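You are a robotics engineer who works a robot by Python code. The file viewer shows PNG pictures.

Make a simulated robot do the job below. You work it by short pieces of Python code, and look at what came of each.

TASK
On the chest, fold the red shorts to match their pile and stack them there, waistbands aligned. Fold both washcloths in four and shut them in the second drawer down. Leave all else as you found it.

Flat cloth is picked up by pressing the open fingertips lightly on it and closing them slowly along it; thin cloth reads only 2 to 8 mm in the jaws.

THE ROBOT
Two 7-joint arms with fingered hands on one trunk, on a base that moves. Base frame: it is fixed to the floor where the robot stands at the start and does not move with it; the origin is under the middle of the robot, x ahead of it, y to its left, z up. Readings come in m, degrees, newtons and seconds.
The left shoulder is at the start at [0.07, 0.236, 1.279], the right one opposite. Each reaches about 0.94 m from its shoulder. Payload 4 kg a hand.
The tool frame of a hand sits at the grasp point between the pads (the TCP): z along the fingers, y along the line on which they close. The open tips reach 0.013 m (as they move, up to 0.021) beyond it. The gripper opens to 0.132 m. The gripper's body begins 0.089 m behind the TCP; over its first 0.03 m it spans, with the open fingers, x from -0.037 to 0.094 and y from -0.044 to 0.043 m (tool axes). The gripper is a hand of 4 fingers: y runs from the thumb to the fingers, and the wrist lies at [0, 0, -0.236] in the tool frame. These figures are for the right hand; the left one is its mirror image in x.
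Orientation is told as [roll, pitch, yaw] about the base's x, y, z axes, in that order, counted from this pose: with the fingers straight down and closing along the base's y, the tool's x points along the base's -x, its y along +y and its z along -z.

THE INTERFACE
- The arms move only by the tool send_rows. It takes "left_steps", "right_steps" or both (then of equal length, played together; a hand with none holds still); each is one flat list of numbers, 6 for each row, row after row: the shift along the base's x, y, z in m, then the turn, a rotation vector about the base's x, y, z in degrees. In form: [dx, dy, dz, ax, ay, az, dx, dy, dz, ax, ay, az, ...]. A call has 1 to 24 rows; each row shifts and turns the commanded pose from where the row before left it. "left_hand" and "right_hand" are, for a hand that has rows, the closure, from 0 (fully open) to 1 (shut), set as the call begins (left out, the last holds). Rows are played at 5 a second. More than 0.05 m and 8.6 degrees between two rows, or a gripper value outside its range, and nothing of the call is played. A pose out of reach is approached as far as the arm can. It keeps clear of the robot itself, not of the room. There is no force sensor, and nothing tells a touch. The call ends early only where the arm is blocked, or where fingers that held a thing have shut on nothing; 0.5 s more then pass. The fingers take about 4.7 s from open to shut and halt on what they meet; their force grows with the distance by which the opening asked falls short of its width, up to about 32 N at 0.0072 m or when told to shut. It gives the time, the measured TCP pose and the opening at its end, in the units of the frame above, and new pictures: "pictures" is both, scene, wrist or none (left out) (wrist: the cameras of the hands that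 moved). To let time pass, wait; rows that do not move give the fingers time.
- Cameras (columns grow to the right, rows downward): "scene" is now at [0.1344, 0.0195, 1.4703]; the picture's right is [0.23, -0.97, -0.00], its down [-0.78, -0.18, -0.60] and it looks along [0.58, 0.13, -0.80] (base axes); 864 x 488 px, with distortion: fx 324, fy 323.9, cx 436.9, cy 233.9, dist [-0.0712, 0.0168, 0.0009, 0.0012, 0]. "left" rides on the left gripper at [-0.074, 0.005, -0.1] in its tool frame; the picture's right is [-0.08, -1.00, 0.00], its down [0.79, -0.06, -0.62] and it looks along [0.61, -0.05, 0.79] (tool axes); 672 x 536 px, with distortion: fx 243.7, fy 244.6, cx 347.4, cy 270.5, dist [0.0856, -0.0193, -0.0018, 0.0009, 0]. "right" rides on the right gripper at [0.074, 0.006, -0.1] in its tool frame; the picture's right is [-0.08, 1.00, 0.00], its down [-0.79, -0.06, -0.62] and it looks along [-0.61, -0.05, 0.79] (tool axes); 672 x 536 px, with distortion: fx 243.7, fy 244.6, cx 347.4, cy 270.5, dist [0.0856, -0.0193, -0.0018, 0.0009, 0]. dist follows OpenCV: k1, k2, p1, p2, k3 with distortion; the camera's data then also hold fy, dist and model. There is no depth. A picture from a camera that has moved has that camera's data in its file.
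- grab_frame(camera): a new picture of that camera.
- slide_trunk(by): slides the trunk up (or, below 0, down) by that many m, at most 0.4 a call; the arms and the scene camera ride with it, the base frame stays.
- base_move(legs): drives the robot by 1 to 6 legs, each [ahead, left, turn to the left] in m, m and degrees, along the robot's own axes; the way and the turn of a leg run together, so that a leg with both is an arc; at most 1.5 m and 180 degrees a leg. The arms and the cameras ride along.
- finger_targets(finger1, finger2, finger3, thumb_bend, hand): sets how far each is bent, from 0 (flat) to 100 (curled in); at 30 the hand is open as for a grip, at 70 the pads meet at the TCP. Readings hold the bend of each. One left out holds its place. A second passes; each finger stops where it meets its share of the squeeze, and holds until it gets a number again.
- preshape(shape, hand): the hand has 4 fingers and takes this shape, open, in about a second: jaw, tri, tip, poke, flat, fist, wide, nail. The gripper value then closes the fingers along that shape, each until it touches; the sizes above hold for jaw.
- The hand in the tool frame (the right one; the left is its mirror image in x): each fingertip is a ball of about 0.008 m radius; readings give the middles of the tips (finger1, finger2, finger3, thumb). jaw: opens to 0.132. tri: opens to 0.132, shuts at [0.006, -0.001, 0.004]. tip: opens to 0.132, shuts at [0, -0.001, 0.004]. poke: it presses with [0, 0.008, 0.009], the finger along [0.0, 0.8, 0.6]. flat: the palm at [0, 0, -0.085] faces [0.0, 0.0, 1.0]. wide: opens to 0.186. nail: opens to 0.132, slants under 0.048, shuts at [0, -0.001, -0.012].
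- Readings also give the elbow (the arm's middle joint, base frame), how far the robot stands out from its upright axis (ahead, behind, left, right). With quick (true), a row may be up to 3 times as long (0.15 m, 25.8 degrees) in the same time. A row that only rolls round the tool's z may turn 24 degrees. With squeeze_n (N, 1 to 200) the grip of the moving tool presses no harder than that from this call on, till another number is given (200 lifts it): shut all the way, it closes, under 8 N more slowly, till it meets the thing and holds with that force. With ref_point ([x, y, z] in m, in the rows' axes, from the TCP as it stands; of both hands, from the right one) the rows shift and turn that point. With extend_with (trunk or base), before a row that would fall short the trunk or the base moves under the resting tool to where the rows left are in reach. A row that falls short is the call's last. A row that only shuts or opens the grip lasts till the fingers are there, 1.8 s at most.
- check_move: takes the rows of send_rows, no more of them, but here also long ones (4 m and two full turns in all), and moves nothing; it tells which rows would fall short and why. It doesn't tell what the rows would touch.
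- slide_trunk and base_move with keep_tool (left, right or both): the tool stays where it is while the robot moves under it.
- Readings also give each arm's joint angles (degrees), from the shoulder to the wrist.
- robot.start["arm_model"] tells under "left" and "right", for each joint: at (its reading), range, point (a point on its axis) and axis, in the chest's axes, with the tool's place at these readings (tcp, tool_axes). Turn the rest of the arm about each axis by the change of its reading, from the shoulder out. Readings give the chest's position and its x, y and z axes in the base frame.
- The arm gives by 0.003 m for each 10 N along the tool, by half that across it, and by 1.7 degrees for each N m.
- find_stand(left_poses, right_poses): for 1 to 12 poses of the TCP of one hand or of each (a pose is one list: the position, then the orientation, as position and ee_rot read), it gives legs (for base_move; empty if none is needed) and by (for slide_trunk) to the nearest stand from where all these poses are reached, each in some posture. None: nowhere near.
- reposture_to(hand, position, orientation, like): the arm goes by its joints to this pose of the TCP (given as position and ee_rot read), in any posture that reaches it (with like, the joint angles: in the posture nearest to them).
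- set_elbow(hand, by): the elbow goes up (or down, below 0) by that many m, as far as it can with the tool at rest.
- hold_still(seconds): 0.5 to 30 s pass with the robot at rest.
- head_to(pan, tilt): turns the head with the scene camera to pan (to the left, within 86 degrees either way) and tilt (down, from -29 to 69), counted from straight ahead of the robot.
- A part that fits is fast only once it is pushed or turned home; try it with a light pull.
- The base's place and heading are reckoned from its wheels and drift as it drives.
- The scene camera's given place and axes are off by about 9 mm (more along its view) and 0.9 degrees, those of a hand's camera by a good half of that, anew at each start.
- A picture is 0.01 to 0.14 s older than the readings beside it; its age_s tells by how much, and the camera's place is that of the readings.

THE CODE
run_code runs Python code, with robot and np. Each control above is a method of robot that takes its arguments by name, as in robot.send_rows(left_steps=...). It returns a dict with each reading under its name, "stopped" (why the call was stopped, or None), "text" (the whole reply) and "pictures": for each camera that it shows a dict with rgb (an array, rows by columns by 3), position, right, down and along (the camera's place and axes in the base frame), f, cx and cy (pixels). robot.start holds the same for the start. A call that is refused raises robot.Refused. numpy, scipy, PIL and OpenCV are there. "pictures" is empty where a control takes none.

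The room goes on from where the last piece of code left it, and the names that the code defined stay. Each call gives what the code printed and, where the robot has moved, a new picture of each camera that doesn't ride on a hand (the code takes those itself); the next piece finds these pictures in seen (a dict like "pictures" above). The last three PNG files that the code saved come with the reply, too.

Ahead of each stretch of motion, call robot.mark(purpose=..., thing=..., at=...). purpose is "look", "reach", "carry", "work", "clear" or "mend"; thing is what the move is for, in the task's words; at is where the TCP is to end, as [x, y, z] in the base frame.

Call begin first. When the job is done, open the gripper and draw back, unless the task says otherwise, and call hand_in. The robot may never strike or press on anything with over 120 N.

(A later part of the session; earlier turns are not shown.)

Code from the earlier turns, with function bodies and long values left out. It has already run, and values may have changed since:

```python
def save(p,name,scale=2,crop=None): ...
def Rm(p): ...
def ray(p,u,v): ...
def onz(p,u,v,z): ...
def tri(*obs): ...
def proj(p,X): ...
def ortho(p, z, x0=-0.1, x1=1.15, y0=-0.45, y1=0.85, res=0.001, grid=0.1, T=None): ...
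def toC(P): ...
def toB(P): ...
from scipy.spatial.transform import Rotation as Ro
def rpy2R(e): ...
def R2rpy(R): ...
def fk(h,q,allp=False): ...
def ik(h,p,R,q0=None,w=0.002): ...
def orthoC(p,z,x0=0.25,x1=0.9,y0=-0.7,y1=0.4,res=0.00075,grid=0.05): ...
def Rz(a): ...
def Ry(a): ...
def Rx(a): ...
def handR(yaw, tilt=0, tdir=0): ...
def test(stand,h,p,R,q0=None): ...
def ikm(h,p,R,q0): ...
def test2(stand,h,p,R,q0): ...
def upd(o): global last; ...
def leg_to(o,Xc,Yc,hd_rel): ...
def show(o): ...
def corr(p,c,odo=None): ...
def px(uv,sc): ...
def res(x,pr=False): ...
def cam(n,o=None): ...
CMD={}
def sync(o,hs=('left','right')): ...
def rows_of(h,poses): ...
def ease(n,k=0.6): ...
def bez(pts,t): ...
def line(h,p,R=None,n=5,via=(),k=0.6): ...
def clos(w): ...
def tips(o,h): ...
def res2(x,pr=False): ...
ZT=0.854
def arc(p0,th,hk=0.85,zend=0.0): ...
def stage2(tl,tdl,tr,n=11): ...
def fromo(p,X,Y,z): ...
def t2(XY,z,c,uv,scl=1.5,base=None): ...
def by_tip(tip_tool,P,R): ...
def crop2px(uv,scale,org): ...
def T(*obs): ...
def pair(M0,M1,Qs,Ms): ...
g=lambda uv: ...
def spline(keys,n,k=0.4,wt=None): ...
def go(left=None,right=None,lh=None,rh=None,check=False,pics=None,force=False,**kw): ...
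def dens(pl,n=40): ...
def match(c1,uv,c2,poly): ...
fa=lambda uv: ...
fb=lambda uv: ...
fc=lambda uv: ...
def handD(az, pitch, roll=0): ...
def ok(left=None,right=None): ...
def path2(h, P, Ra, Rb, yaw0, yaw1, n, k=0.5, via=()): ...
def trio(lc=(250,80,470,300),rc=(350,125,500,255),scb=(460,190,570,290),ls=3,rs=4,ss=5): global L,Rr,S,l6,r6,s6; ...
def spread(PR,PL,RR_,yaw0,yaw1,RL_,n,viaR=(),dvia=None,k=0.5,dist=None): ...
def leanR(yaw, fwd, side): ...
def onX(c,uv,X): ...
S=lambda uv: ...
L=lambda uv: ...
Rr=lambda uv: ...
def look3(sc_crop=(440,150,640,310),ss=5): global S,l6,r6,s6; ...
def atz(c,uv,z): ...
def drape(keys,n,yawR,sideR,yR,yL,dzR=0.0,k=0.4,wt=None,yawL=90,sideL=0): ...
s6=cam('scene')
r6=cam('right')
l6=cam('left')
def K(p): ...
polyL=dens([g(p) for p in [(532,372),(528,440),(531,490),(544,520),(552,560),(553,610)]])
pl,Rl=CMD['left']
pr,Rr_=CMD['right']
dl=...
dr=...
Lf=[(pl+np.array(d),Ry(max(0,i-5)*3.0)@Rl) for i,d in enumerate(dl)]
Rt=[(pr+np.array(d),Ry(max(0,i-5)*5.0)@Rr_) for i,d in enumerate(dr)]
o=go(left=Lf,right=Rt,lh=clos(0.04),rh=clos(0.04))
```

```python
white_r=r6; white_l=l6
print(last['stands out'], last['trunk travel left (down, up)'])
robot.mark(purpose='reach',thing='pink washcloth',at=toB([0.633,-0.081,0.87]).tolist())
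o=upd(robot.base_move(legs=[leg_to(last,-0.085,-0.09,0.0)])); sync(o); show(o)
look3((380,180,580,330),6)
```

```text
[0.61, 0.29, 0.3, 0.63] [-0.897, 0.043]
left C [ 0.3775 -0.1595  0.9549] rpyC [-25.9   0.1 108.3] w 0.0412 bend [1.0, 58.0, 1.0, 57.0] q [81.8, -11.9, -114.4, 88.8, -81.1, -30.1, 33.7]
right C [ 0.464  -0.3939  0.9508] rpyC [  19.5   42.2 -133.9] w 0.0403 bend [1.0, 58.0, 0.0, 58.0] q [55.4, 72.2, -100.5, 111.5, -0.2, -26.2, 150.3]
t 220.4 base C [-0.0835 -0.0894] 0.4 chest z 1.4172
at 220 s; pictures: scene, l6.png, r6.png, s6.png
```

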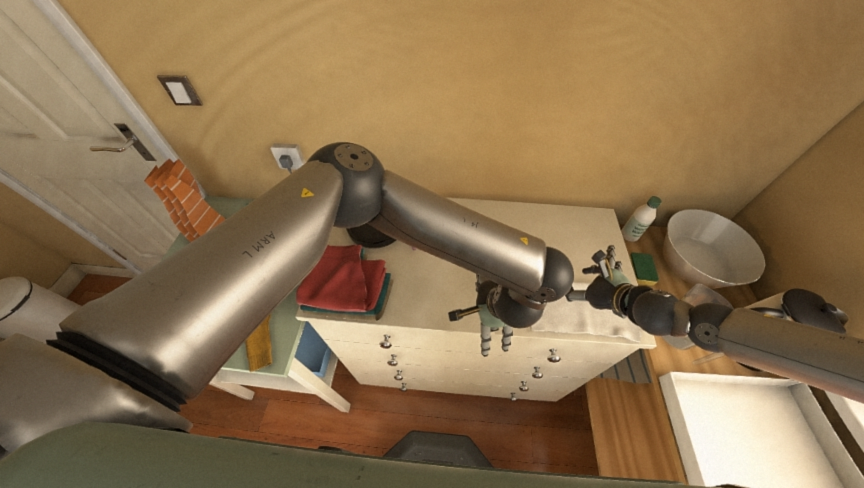

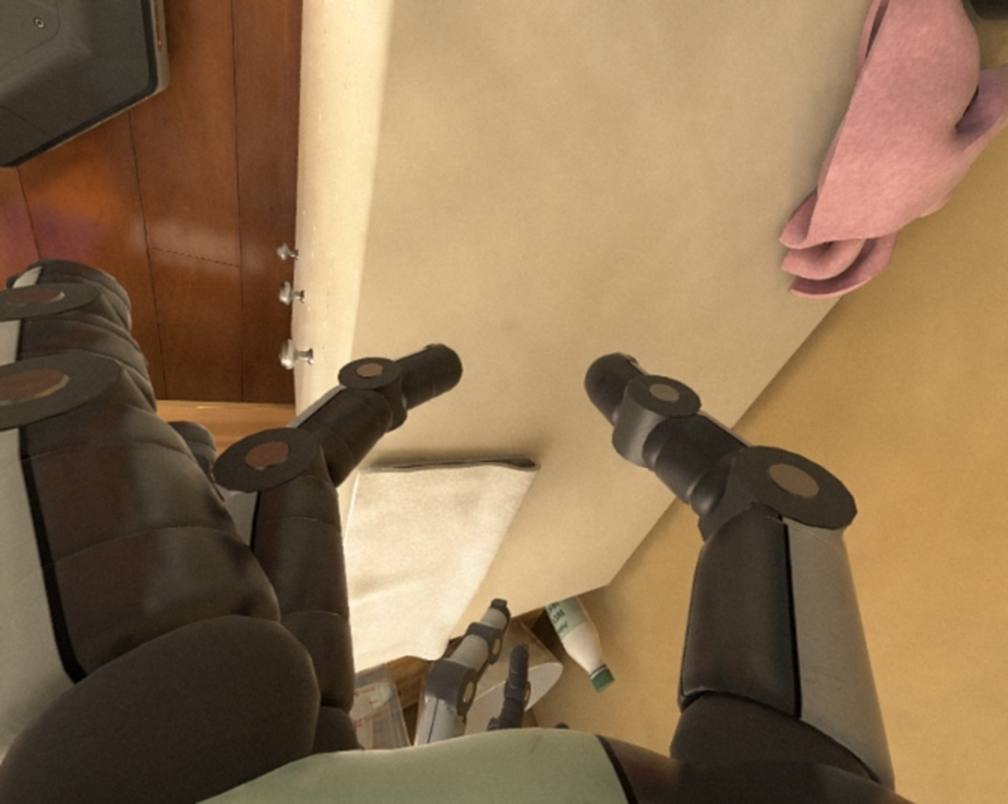

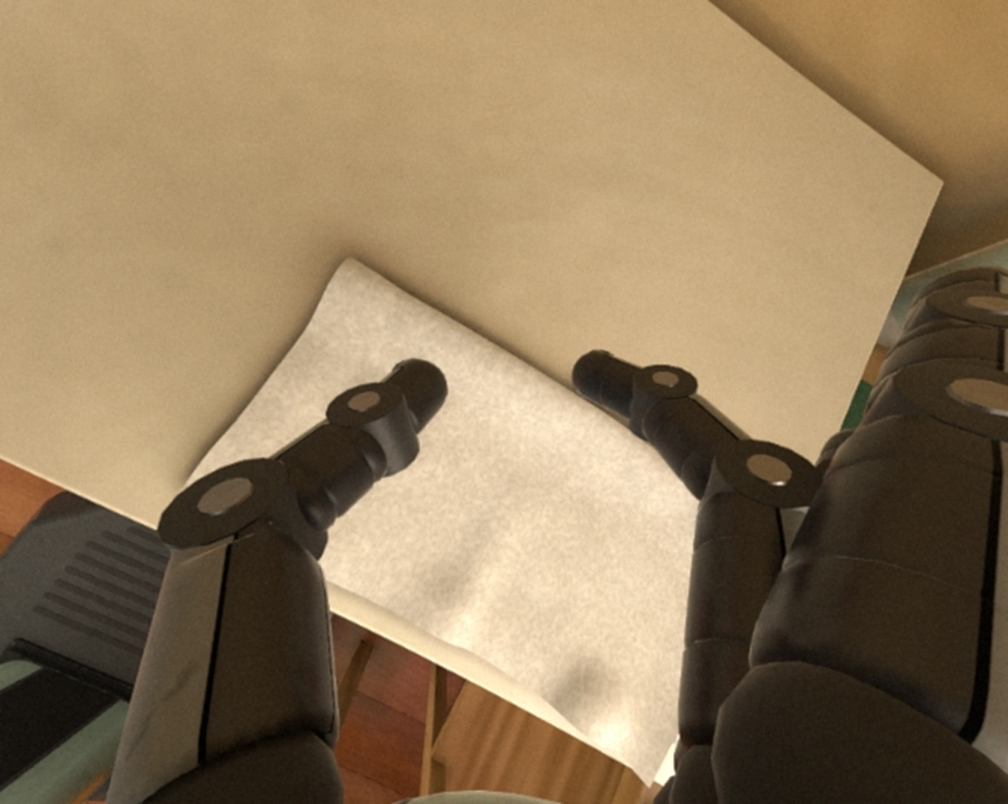

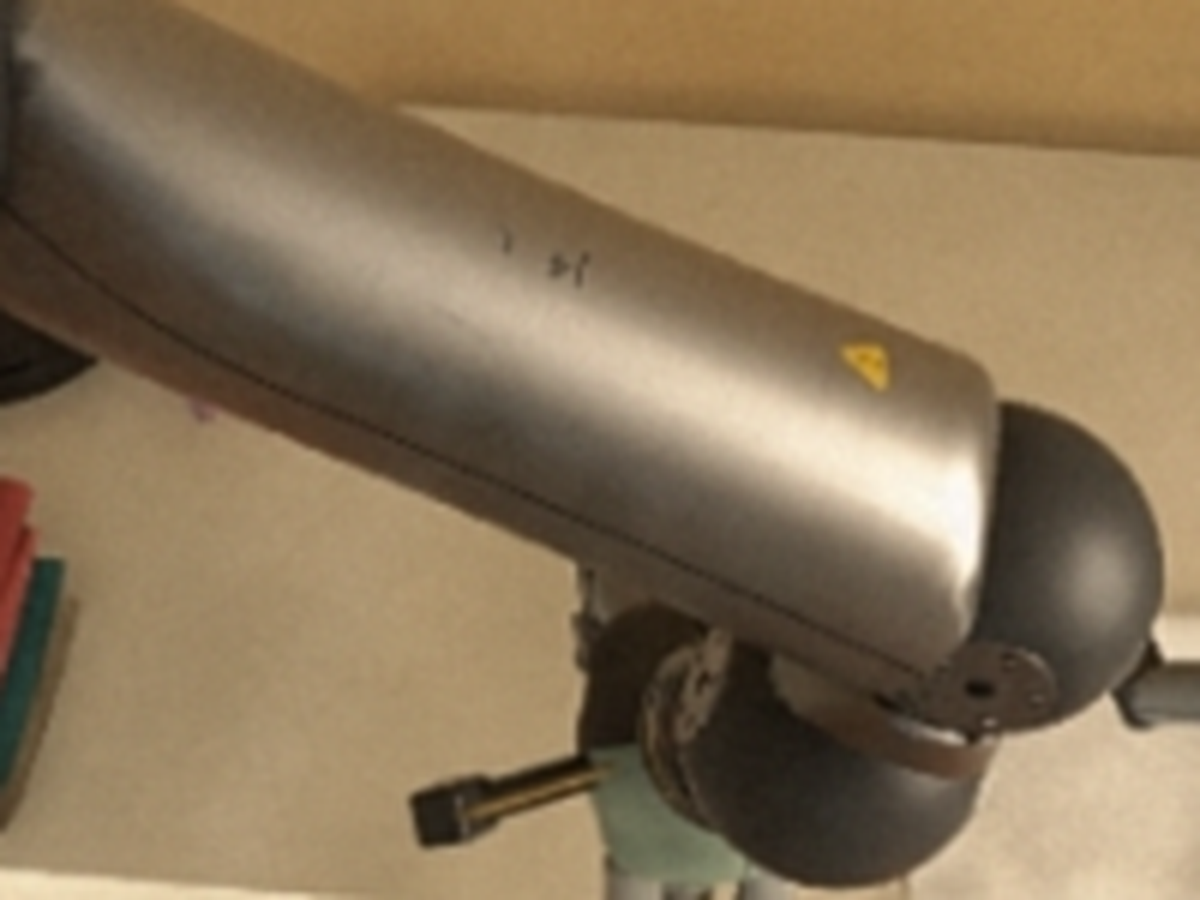

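```python
Rt=path2('right',np.array([0.625,-0.12,0.975]),handR(10,15,0),-134,10,22,k=0.45,via=[np.array([0.53,-0.33,1.03])])
Lf=line('left',np.array([0.47,0.09,1.03]),handR(80,30,-25),n=22,via=[np.array([0.40,0.0,1.04])])
print(ok(Lf,Rt)); print(min(np.linalg.norm(a[0]-b[0]) for a,b in zip(Lf,Rt)))
o=go(left=Lf,right=Rt,rh=clos(0.03),lh=clos(0.05)); show(o)
look3((380,170,560,310),6)
```

```text
Traceback (most recent call last):
  File "code109", line 1, in <module>
    Rt=path2('right',np.array([0.625,-0.12,0.975]),handR(10,15,0),-134,10,22,k=0.45,via=[np.array([0.53,-0.33,1.03])])
TypeError: path2() missing 1 required positional argument: 'n'
at 220 s; pictures: none, as the robot has not moved
```

```python
Rt=path2('right',np.array([0.625,-0.12,0.975]),CMD['right'][1],handR(10,15,0),-134,10,22,k=0.45,via=[np.array([0.53,-0.33,1.03])])
Lf=line('left',np.array([0.47,0.09,1.03]),handR(80,30,-25),n=22,via=[np.array([0.40,0.0,1.04])])
print(ok(Lf,Rt)); print(min(np.linalg.norm(a[0]-b[0]) for a,b in zip(Lf,Rt)))
def maxstep(h,P):
    p,R=CMD[h]; m=[0,0]
    for q,Q in P:
        m=[max(m[0],np.linalg.norm(q-p)),max(m[1],np.degrees(Ro.from_matrix(Q@R.T).magnitude()))]; p,R=q,Q
    return np.round(m,3)
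print(maxstep('right',Rt),maxstep('left',Lf))
o=go(left=Lf,right=Rt,rh=clos(0.03),lh=clos(0.05)); show(o)
look3((380,170,560,310),6)
```

```text
every row is in reach
0.2537116844552987
[0.02  8.918] [0.017 1.89 ]
Traceback (most recent call last):
  File "code110", line 10, in <module>
    o=go(left=Lf,right=Rt,rh=clos(0.03),lh=clos(0.05)); show(o)
  File "code53", line 11, in go
    return _go(left,right,lh,rh,False,pics,**kw)
  File "code11", line 28, in go
    o=upd(robot.send_rows(**a,**kw))
          ~~~~~~~~~~~~~~~^^^^^^^^^^
Refused: row 10 steps farther than a row can; nothing moved
at 220 s; pictures: scene
```

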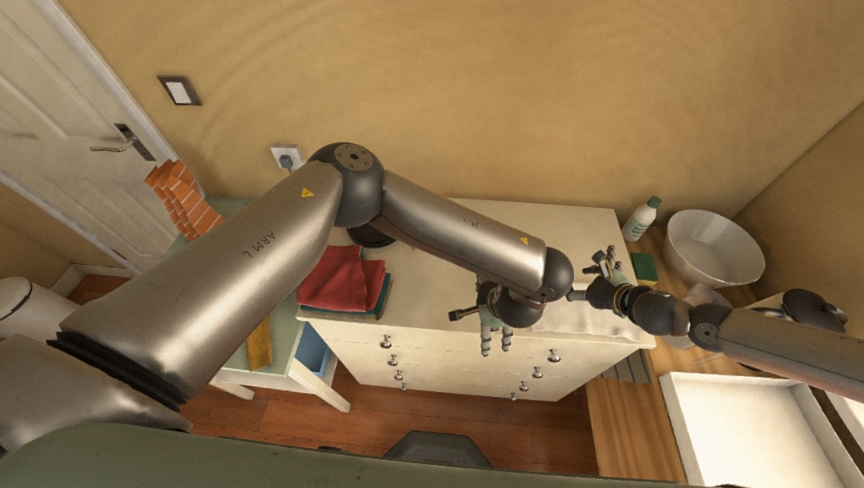

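```python
Rt=path2('right',np.array([0.625,-0.12,0.975]),CMD['right'][1],handR(10,15,0),-134,10,24,k=0.45,via=[np.array([0.53,-0.33,1.03])])
Lf=line('left',np.array([0.47,0.09,1.03]),handR(80,30,-25),n=24,via=[np.array([0.40,0.0,1.04])])
o=go(left=Lf,right=Rt,rh=clos(0.03),lh=clos(0.05)); show(o)
look3((380,170,560,310),6)
```

```text
left at [0.4706 0.0899 1.0306] err mm [ 0.6 -0.1  0.6] deg [-0.1 -0.1  0.1] w 0.0504 bend [1.0, 55.0, 1.0, 55.0] t 226.4
right at [ 0.6255 -0.1196  0.9745] err mm [ 0.5  0.4 -0.5] deg [-0.1  0.2  0.2] w 0.0288 bend [1.0, 61.0, 1.0, 61.0] t 226.4
left C [0.4706 0.0899 1.0306] rpyC [-29.3   7.5  78.1] w 0.0504 bend [1.0, 55.0, 1.0, 55.0] q [99.3, 48.9, -124.6, 117.5, -37.2, -25.2, -42.3]
right C [ 0.6255 -0.1196  0.9745] rpyC [ -2.7 -14.6  10.6] w 0.0288 bend [1.0, 61.0, 1.0, 61.0] q [86.2, -2.1, -118.3, 46.0, -57.3, 4.1, 44.1]
t 226.4 base C [-0.0835 -0.0894] 0.4 chest z 1.4173
at 226 s; pictures: scene, l6.png, r6.png, s6.png
```

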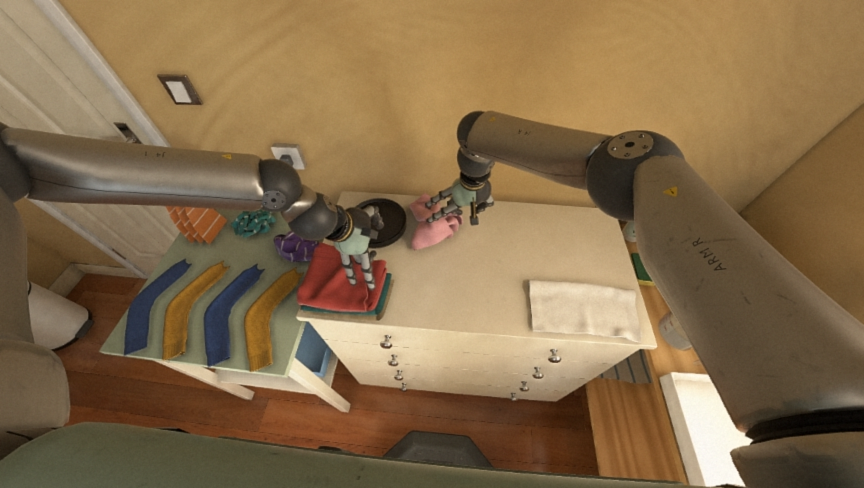

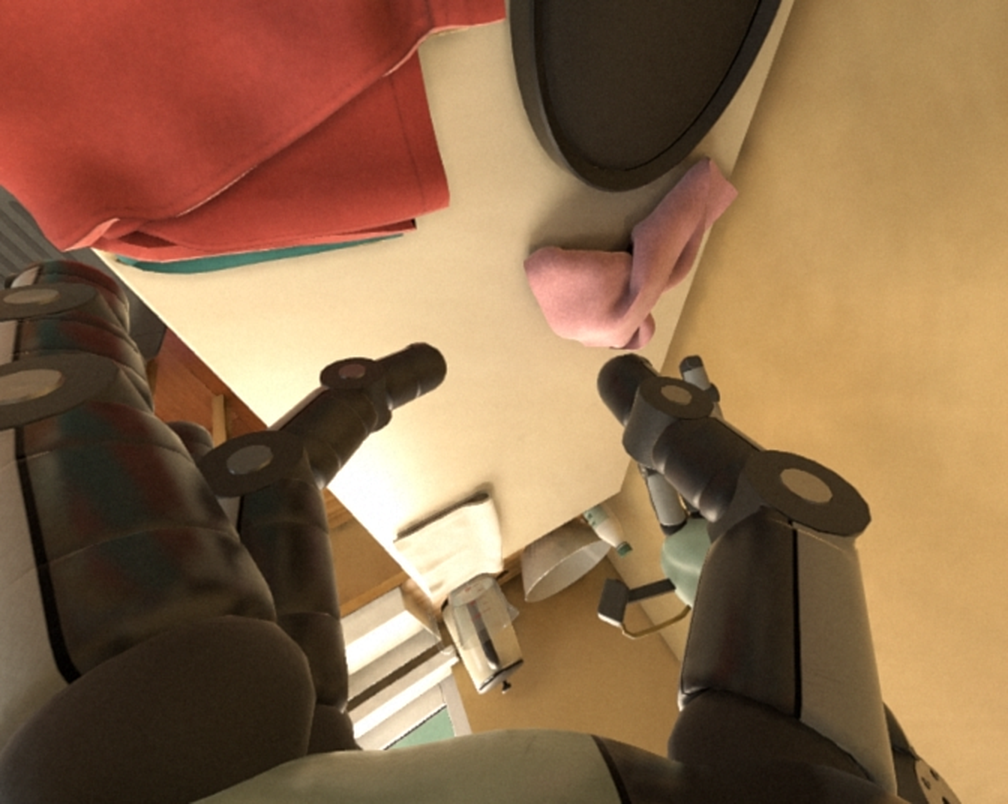

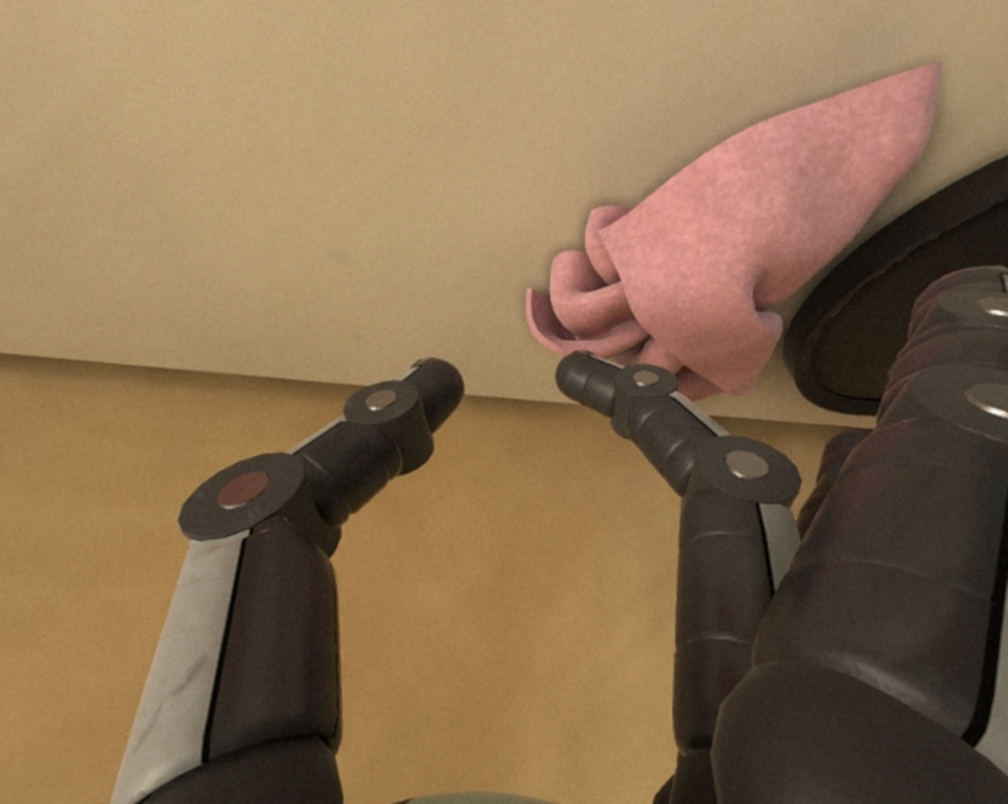

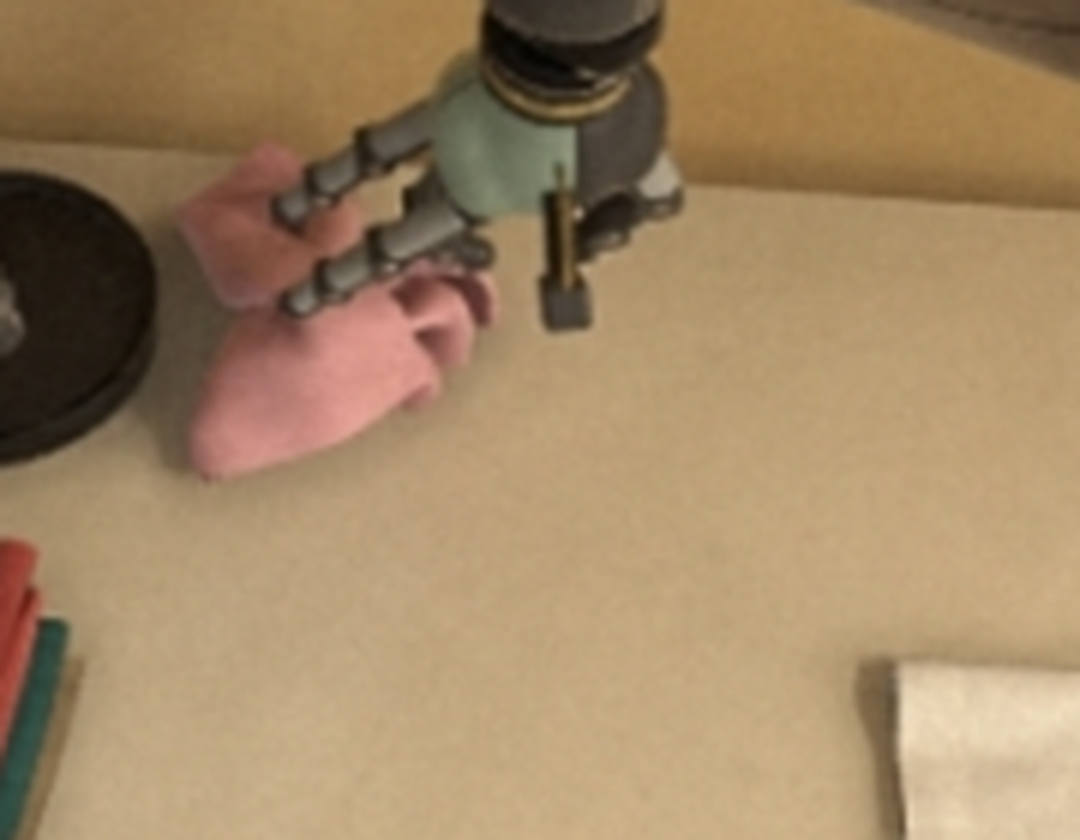

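```python
save(r6,'r7.png',7,(335,110,500,280)); save(l6,'l7.png',6,(335,90,510,250))
lprev=white_l
```

```text
at 226 s; pictures: r7.png, l7.png
```

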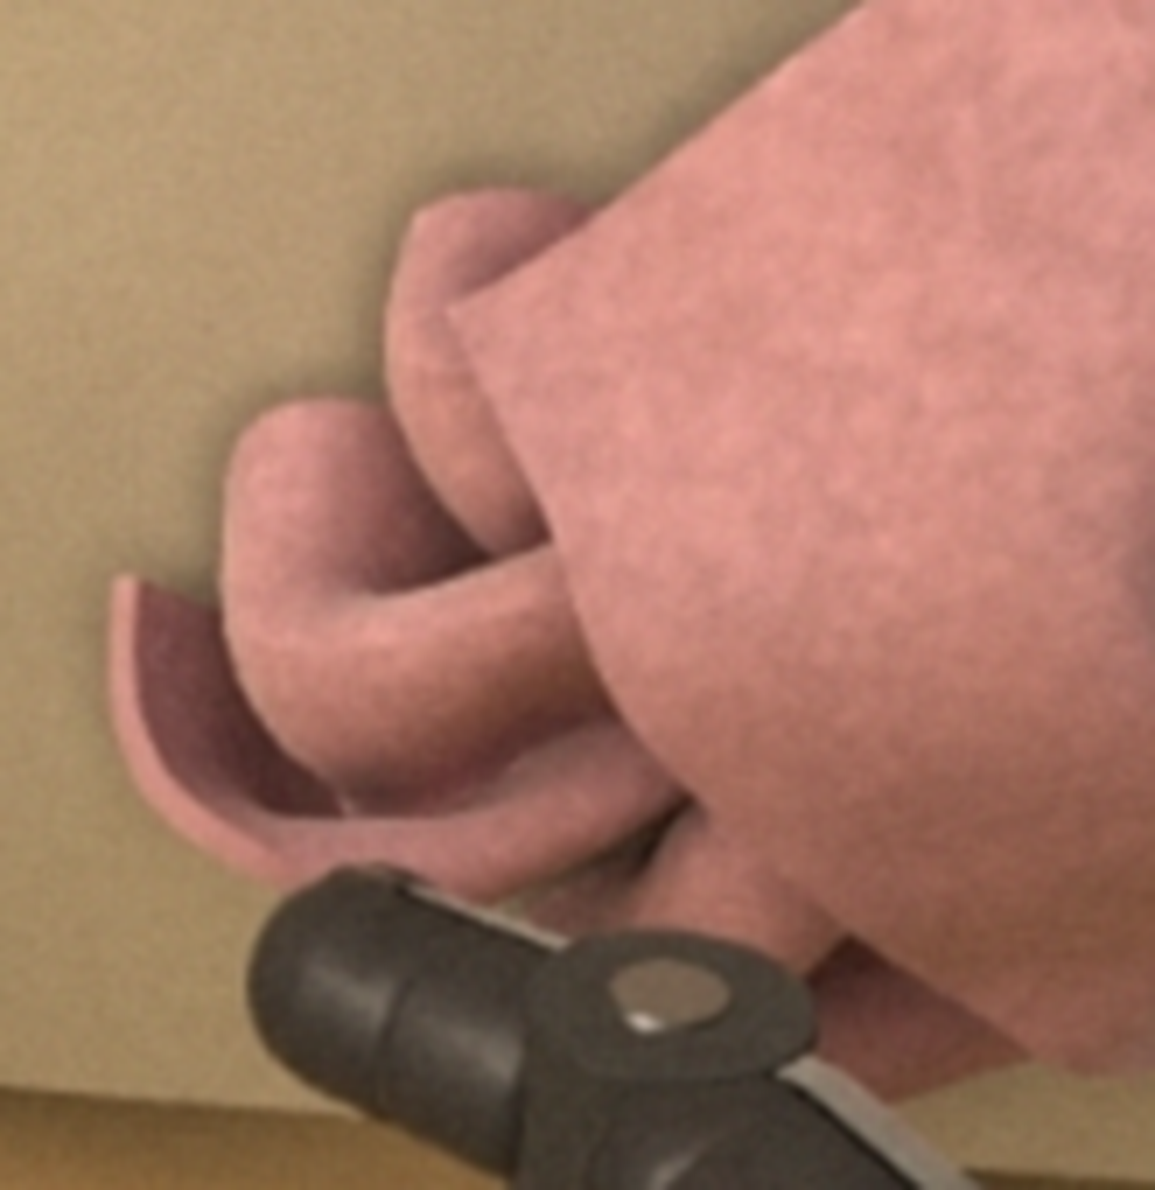

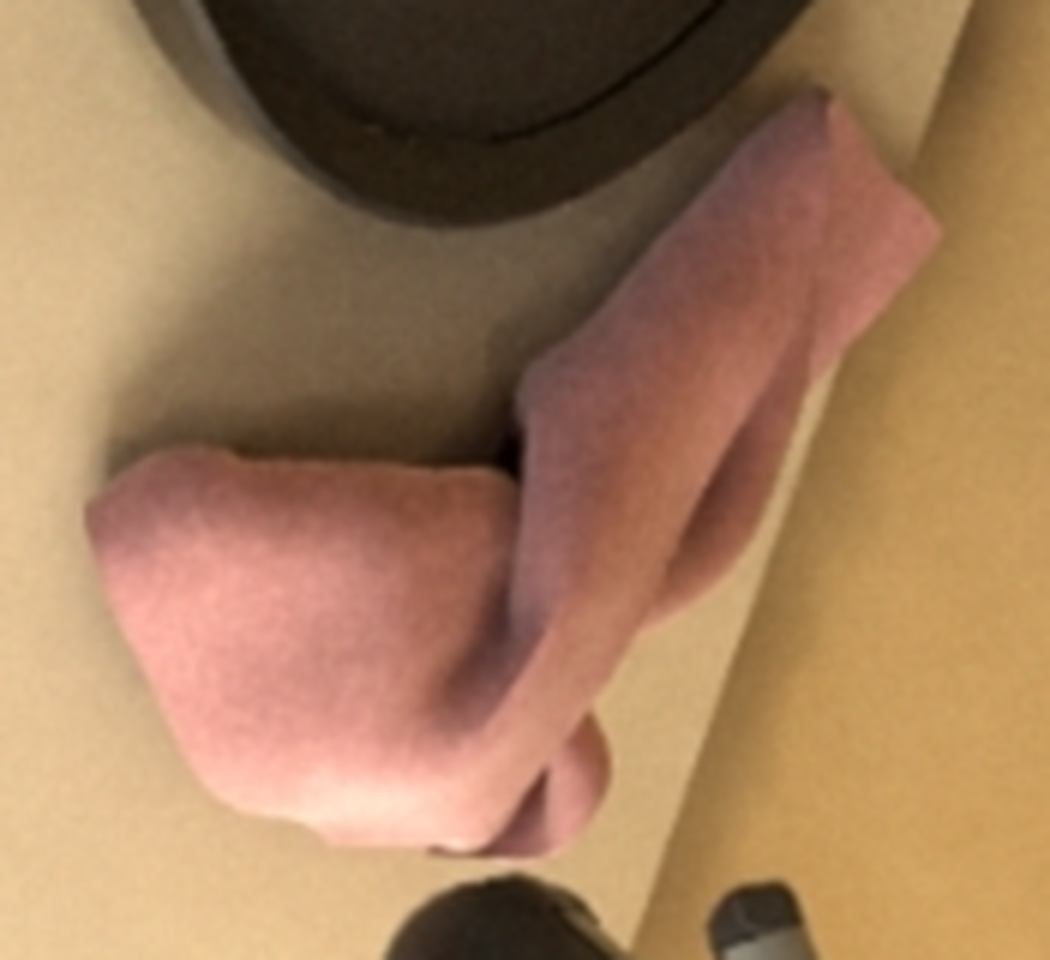

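```python
Rr=lambda uv:crop2px(uv,7,(335,110)); L=lambda uv:crop2px(uv,6,(335,90))
save(s6,'s7.png',16,(430,200,480,250))
print('P',T((r6,Rr((450,313))),(l6,L((330,843)))))
print('W',T((r6,Rr((125,578))),(l6,L((430,852)))))
polyL=dens([L(p) for p in [(430,852),(480,856),(540,856),(590,820),(610,770),(595,715)]])
for q in [(122,660),(135,750),(190,820),(270,865)]: print(q,match(r6,Rr(q),l6,polyL))
polyL=dens([L(p) for p in [(330,843),(300,822),(240,808),(195,770),(140,650),(85,515)]])
for q in [(590,225),(720,120),(865,0)]: print('e1',q,match(r6,Rr(q),l6,polyL))
print(toC(r6['position']),toC(l6['position']),toC(s6['position']))
```

```text
P (array([ 0.6258, -0.0811,  0.8705]), [0.0008, 0.0008])
W (array([ 0.6682, -0.1104,  0.8617]), [0.0006, 0.0006])
(122, 660) [[0.675, -0.11, 0.868]]
(135, 750) [[0.682, -0.107, 0.876]]
(190, 820) [[0.684, -0.1, 0.887]]
(270, 865) [[0.684, -0.09, 0.894]]
e1 (590, 225) [[0.616, -0.07, 0.873]]
e1 (720, 120) [[0.606, -0.062, 0.874]]
e1 (865, 0) [[0.595, -0.054, 0.875]]
[ 0.5373 -0.1228  1.0493] [0.4327 0.1791 1.107 ] [ 0.0501 -0.0869  1.6209]
at 226 s; pictures: s7.png
```

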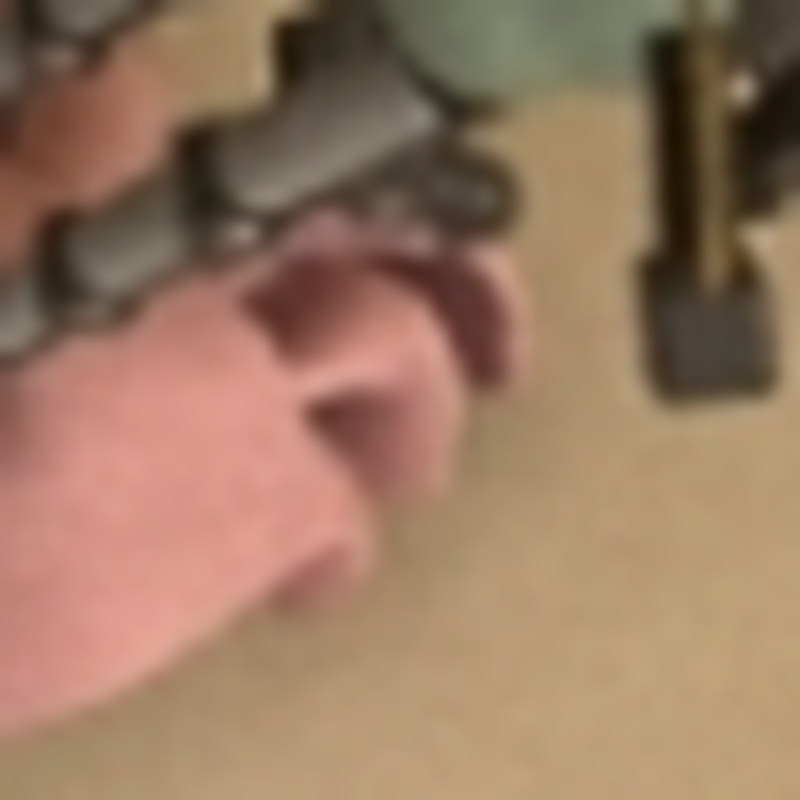

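```python
E=np.array([0.602,-0.0595,0]); u=np.array([np.cos(np.radians(49)),np.sin(np.radians(49)),0])
Rg=handR(-41,40,49); th=np.array([0,-0.0235,0.004])
Ppre,_=by_tip(th,E-0.022*u+np.array([0,0,0.873]),Rg); print(Ppre)
Rt=line('right',Ppre,Rg,n=11,via=[np.array([0.59,-0.10,0.93])])
print(ok(right=Rt),maxstep('right',Rt))
robot.mark(purpose='reach',thing='pink washcloth, first corner',at=toB([0.615,-0.045,0.884]).tolist())
o=go(right=Rt); print(tips(o,'right').round(4))
look3((380,170,560,310),6); save(r6,'r6.png',4,(230,110,500,330)); save(l6,'l6.png',6,(320,130,490,290))
```

```text
[ 0.5977 -0.0645  0.8912]
every row is in reach [0.013 7.665]
right at [ 0.5974 -0.0638  0.8906] err mm [-0.3  0.7 -0.6] deg [ 0.1 -0.1  0.2] w 0.029 bend [1.0, 61.0, 1.0, 61.0] t 229.8
[[ 0.6263  0.0048  0.966 ]
 [ 0.6115 -0.0483  0.9018]
 [ 0.6607 -0.0259  0.9671]
 [ 0.587  -0.075   0.872 ]]
at 230 s; pictures: scene, s6.png, r6.png, l6.png
```

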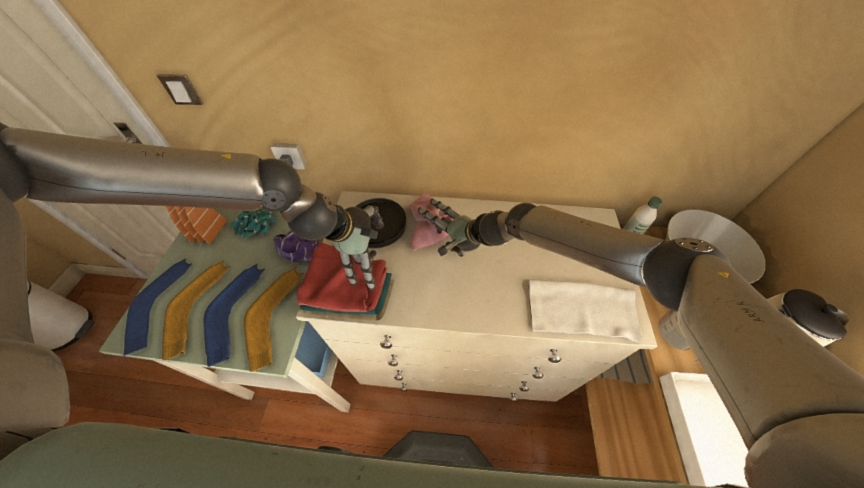

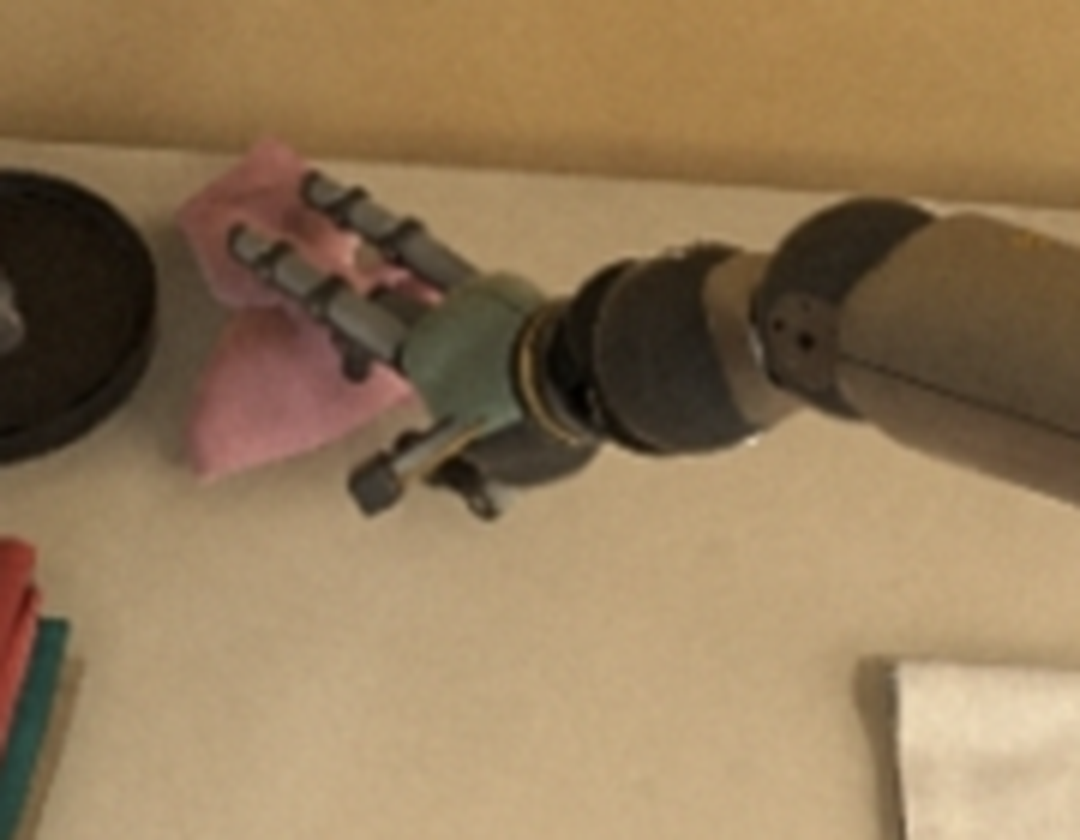

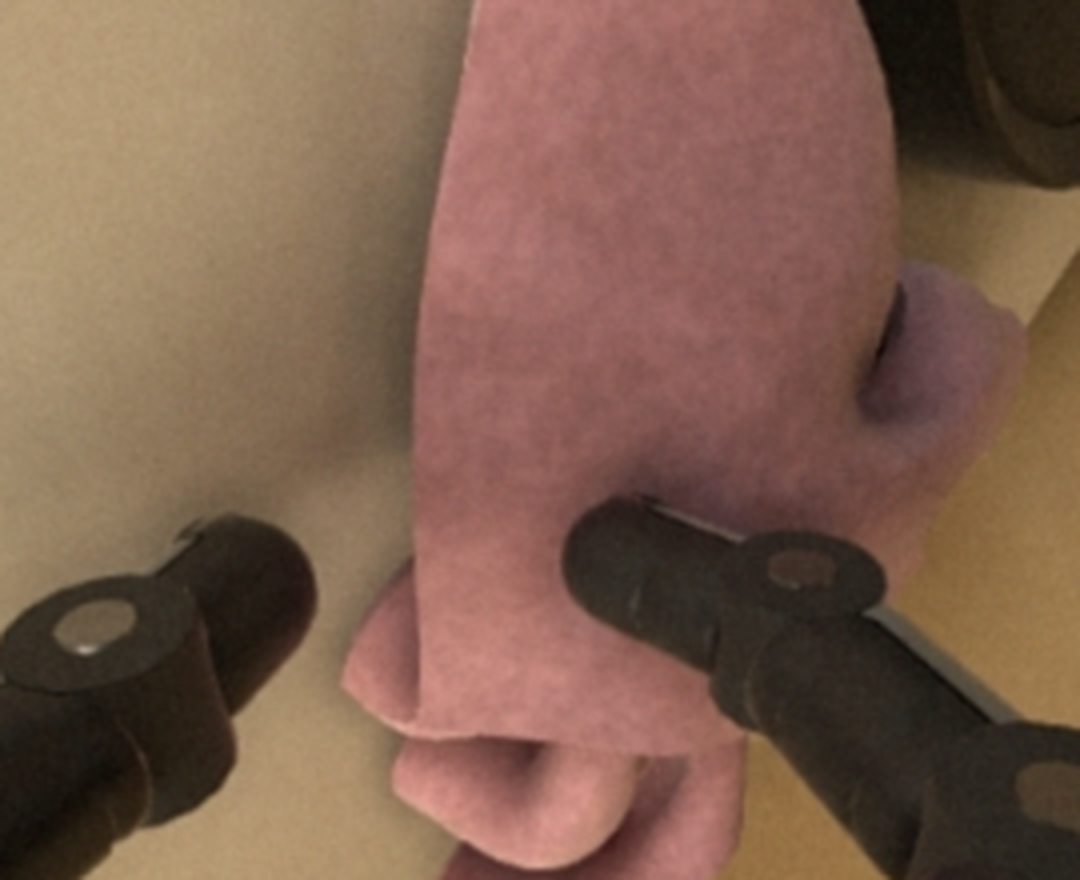

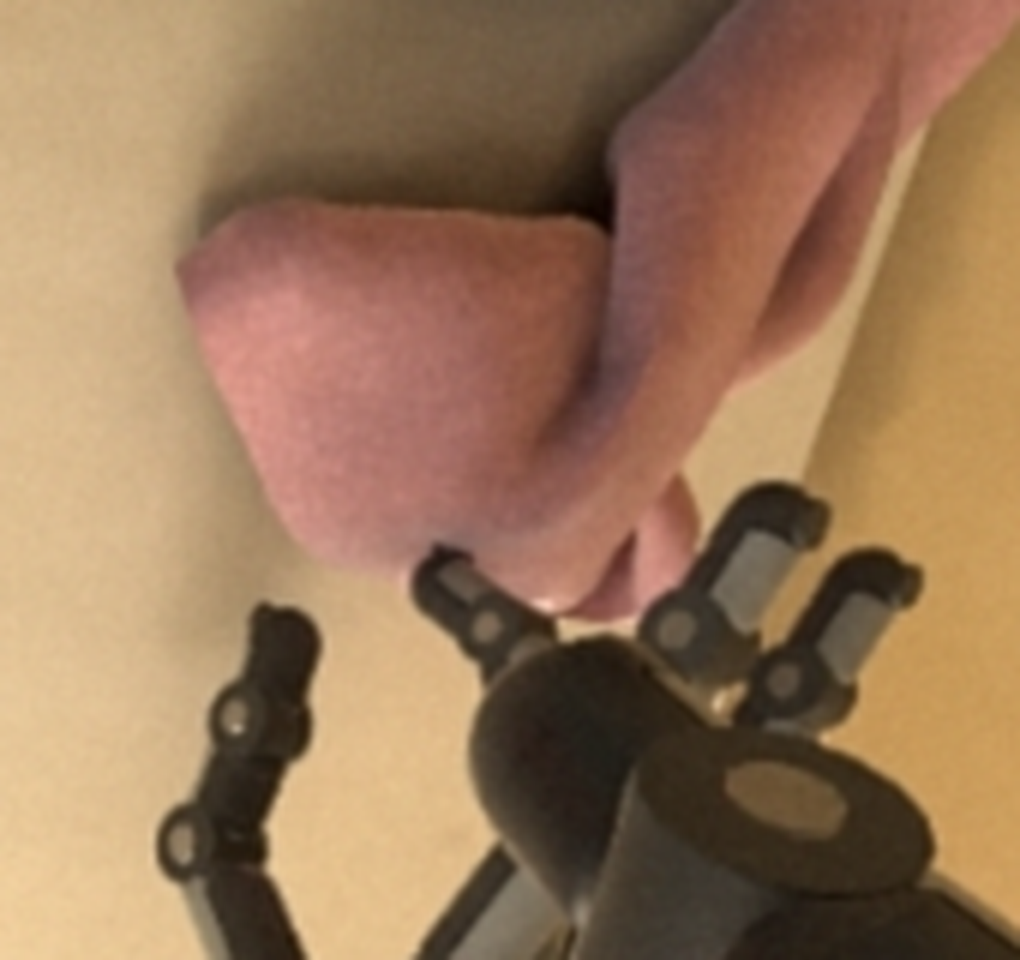

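```python
Rr=lambda uv:crop2px(uv,4,(230,110))
print(((proj(r6,toB(np.array([0.6258,-0.0811,0.8705])))[0]-(230,110))+.5)*4, [atz(r6,Rr(q),0.873) for q in [(418,722),(413,560),(414,430),(425,280)]],atz(r6,Rr((410,560)),0.862))
Rg2=handR(-41,46,49); th2=np.array([0,-0.031,0.004])
P1,_=by_tip(th2,E-0.018*u+np.array([0,0,0.866]),Rg2); P2,_=by_tip(th2,E+0.013*u+np.array([0,0,0.8655]),Rg2)
p0,R_0=CMD['right']
Rt=line('right',P1,Rg2,n=4,k=0.3)+[(P1+(P2-P1)*t,Rg2) for t in ease(6,0.5)]
o=go(right=Rt,rh=clos(0.045)); print(tips(o,'right').round(4))
look3((380,170,560,310),6); save(r6,'r6.png',4,(230,110,500,330)); save(l6,'l6.png',6,(320,130,490,290))
```

```text
[407.038  702.2678] [array([ 0.628, -0.083,  0.873]), array([ 0.608, -0.062,  0.873]), array([ 0.597, -0.048,  0.873]), array([ 0.586, -0.033,  0.873])] [ 0.619 -0.062  0.862]
right at [ 0.6228 -0.0349  0.8906] err mm [0.  0.7 0. ] deg [0.2 0.1 0.1] w 0.0439 bend [1.0, 57.0, 1.0, 56.0] t 232.2
[[ 0.6466  0.0271  0.9731]
 [ 0.6389 -0.0172  0.909 ]
 [ 0.6809 -0.0037  0.9739]
 [ 0.6101 -0.0499  0.8649]]
at 232 s; pictures: scene, s6.png, r6.png, l6.png
```

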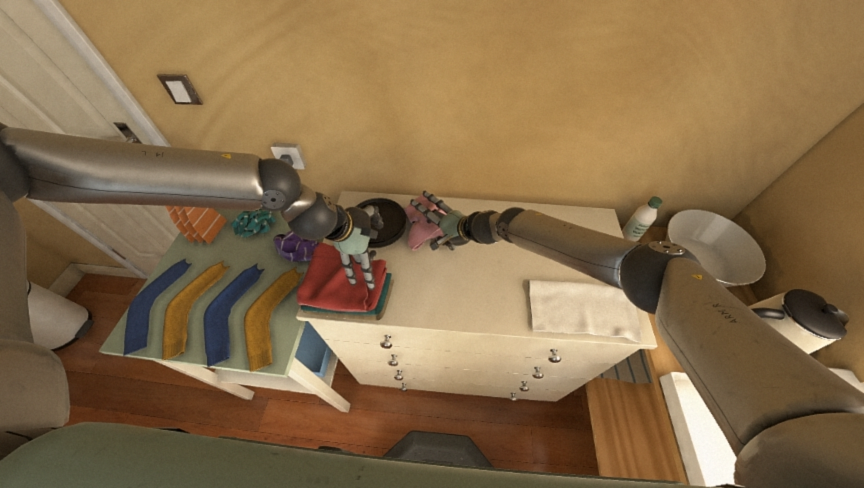

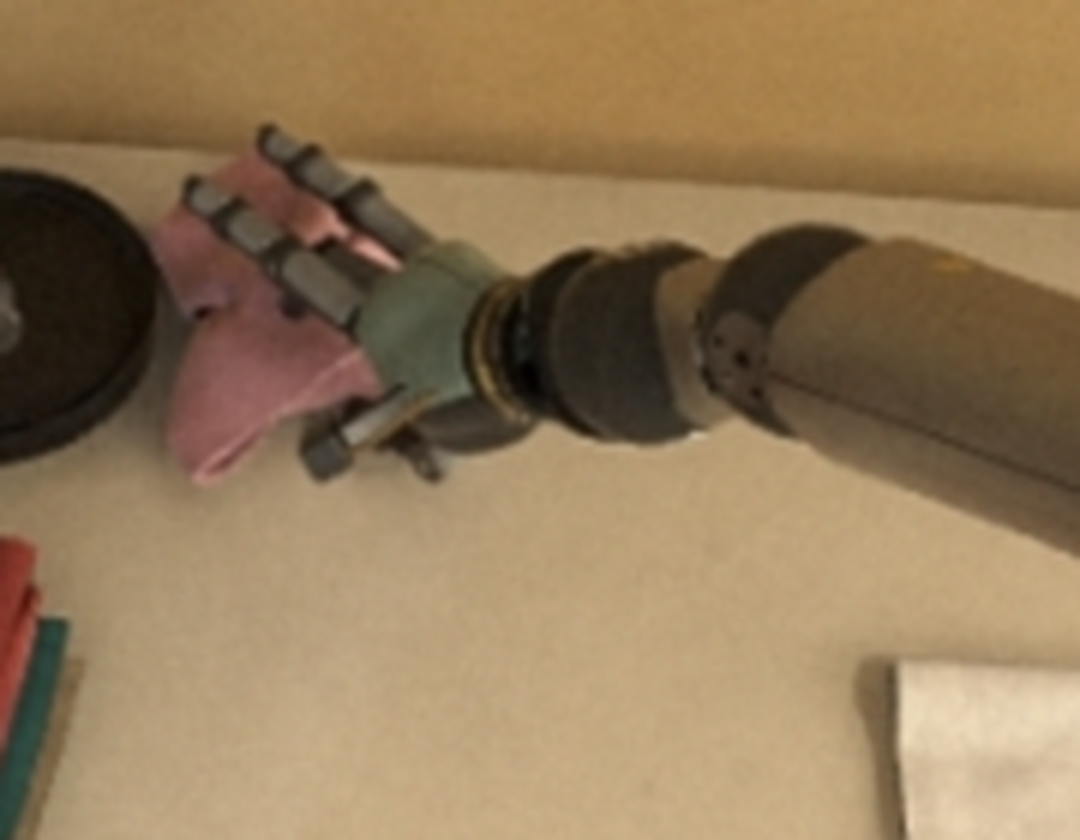

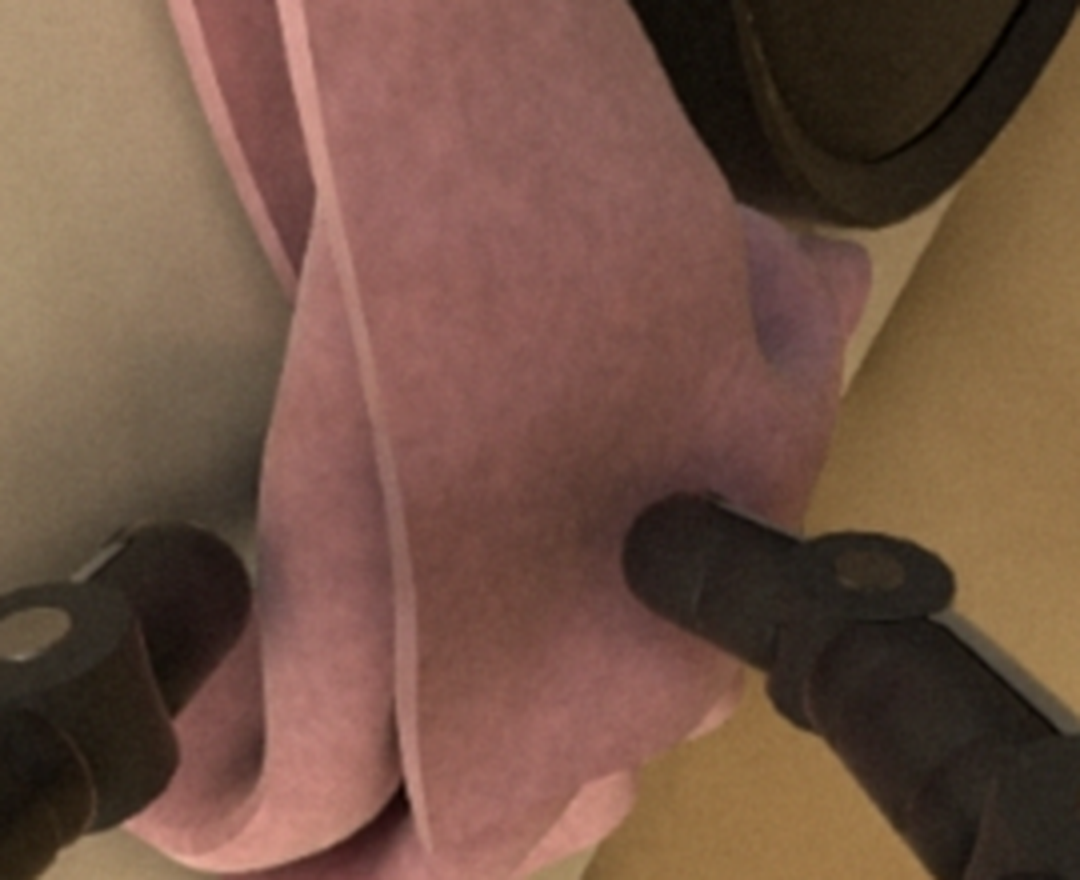

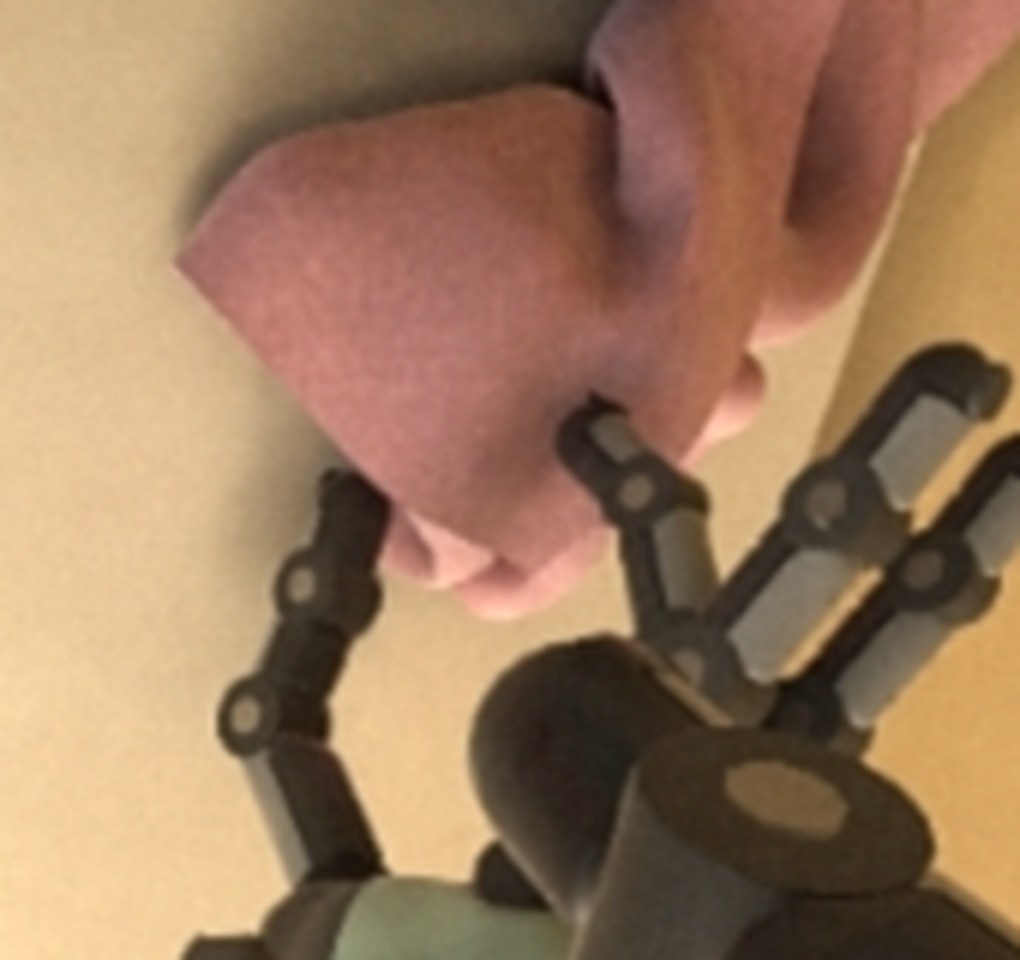

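```python
L=lambda uv:crop2px(uv,6,(320,130))
pc=toC(o['right_position']); Rt_=CMD['right'][1]
tool=lambda p:(Rt_.T@(np.array(p)-pc)).round(4)
P_,e=T((r6,Rr((430,850))),(l6,L((520,565)))); print('P',P_,e,tool(P_))
polyL=dens([L(p) for p in [(520,565),(450,532),(390,498),(300,410),(240,335),(178,266)]])
for q in [(412,720),(402,560),(380,420),(325,200)]:
    m=match(r6,Rr(q),l6,polyL); print(q,m,[tool(x) for x in m])
print('fold end',T((r6,Rr((265,800))),(l6,L((435,585)))))
```

```text
P [ 0.6423 -0.0642  0.8903] [0.0032, 0.0032] [-0.0339 -0.0067 -0.0065]
(412, 720) [[0.627, -0.05, 0.892]] [array([-0.0131, -0.005 , -0.0072])]
(402, 560) [[0.61, -0.034, 0.895]] [array([ 0.0103, -0.0022, -0.0086])]
(380, 420) [[0.598, -0.024, 0.894]] [array([ 0.0259, -0.0031, -0.0081])]
(325, 200) [[0.586, -0.01, 0.888]] [array([ 0.0441, -0.0056, -0.002 ])]
fold end (array([ 0.6226, -0.0673,  0.8801]), [0.0013, 0.0013])
at 232 s; pictures: none, as the robot has not moved
```

```python
tdir=np.array([u[1],-u[0],0])  # along the edge toward the corner
p0=CMD['right'][0]
robot.mark(purpose='mend',thing='pink washcloth, first corner',at=toB(p0-0.022*u+0.006*tdir+np.array([0,0,0.006])).tolist())
o=go(right=line('right',p0-0.022*u+0.006*tdir+np.array([0,0,0.006]),n=4,via=[p0-0.016*u])); print(tips(o,'right').round(4))
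rA=r6; lA=l6
look3((380,170,560,310),6); save(r6,'r6.png',4,(230,110,500,350)); save(l6,'l6.png',6,(320,130,490,290))
```

```text
right at [ 0.6131 -0.0563  0.8966] err mm [ 0.3 -0.1  0. ] deg [ 0.2 -0.1  0.1] w 0.0439 bend [1.0, 57.0, 1.0, 56.0] t 233.4
[[ 0.6368  0.0058  0.9791]
 [ 0.6292 -0.0385  0.9151]
 [ 0.671  -0.0251  0.98  ]
 [ 0.6005 -0.0712  0.8709]]
at 233 s; pictures: scene, s6.png, r6.png, l6.png
```

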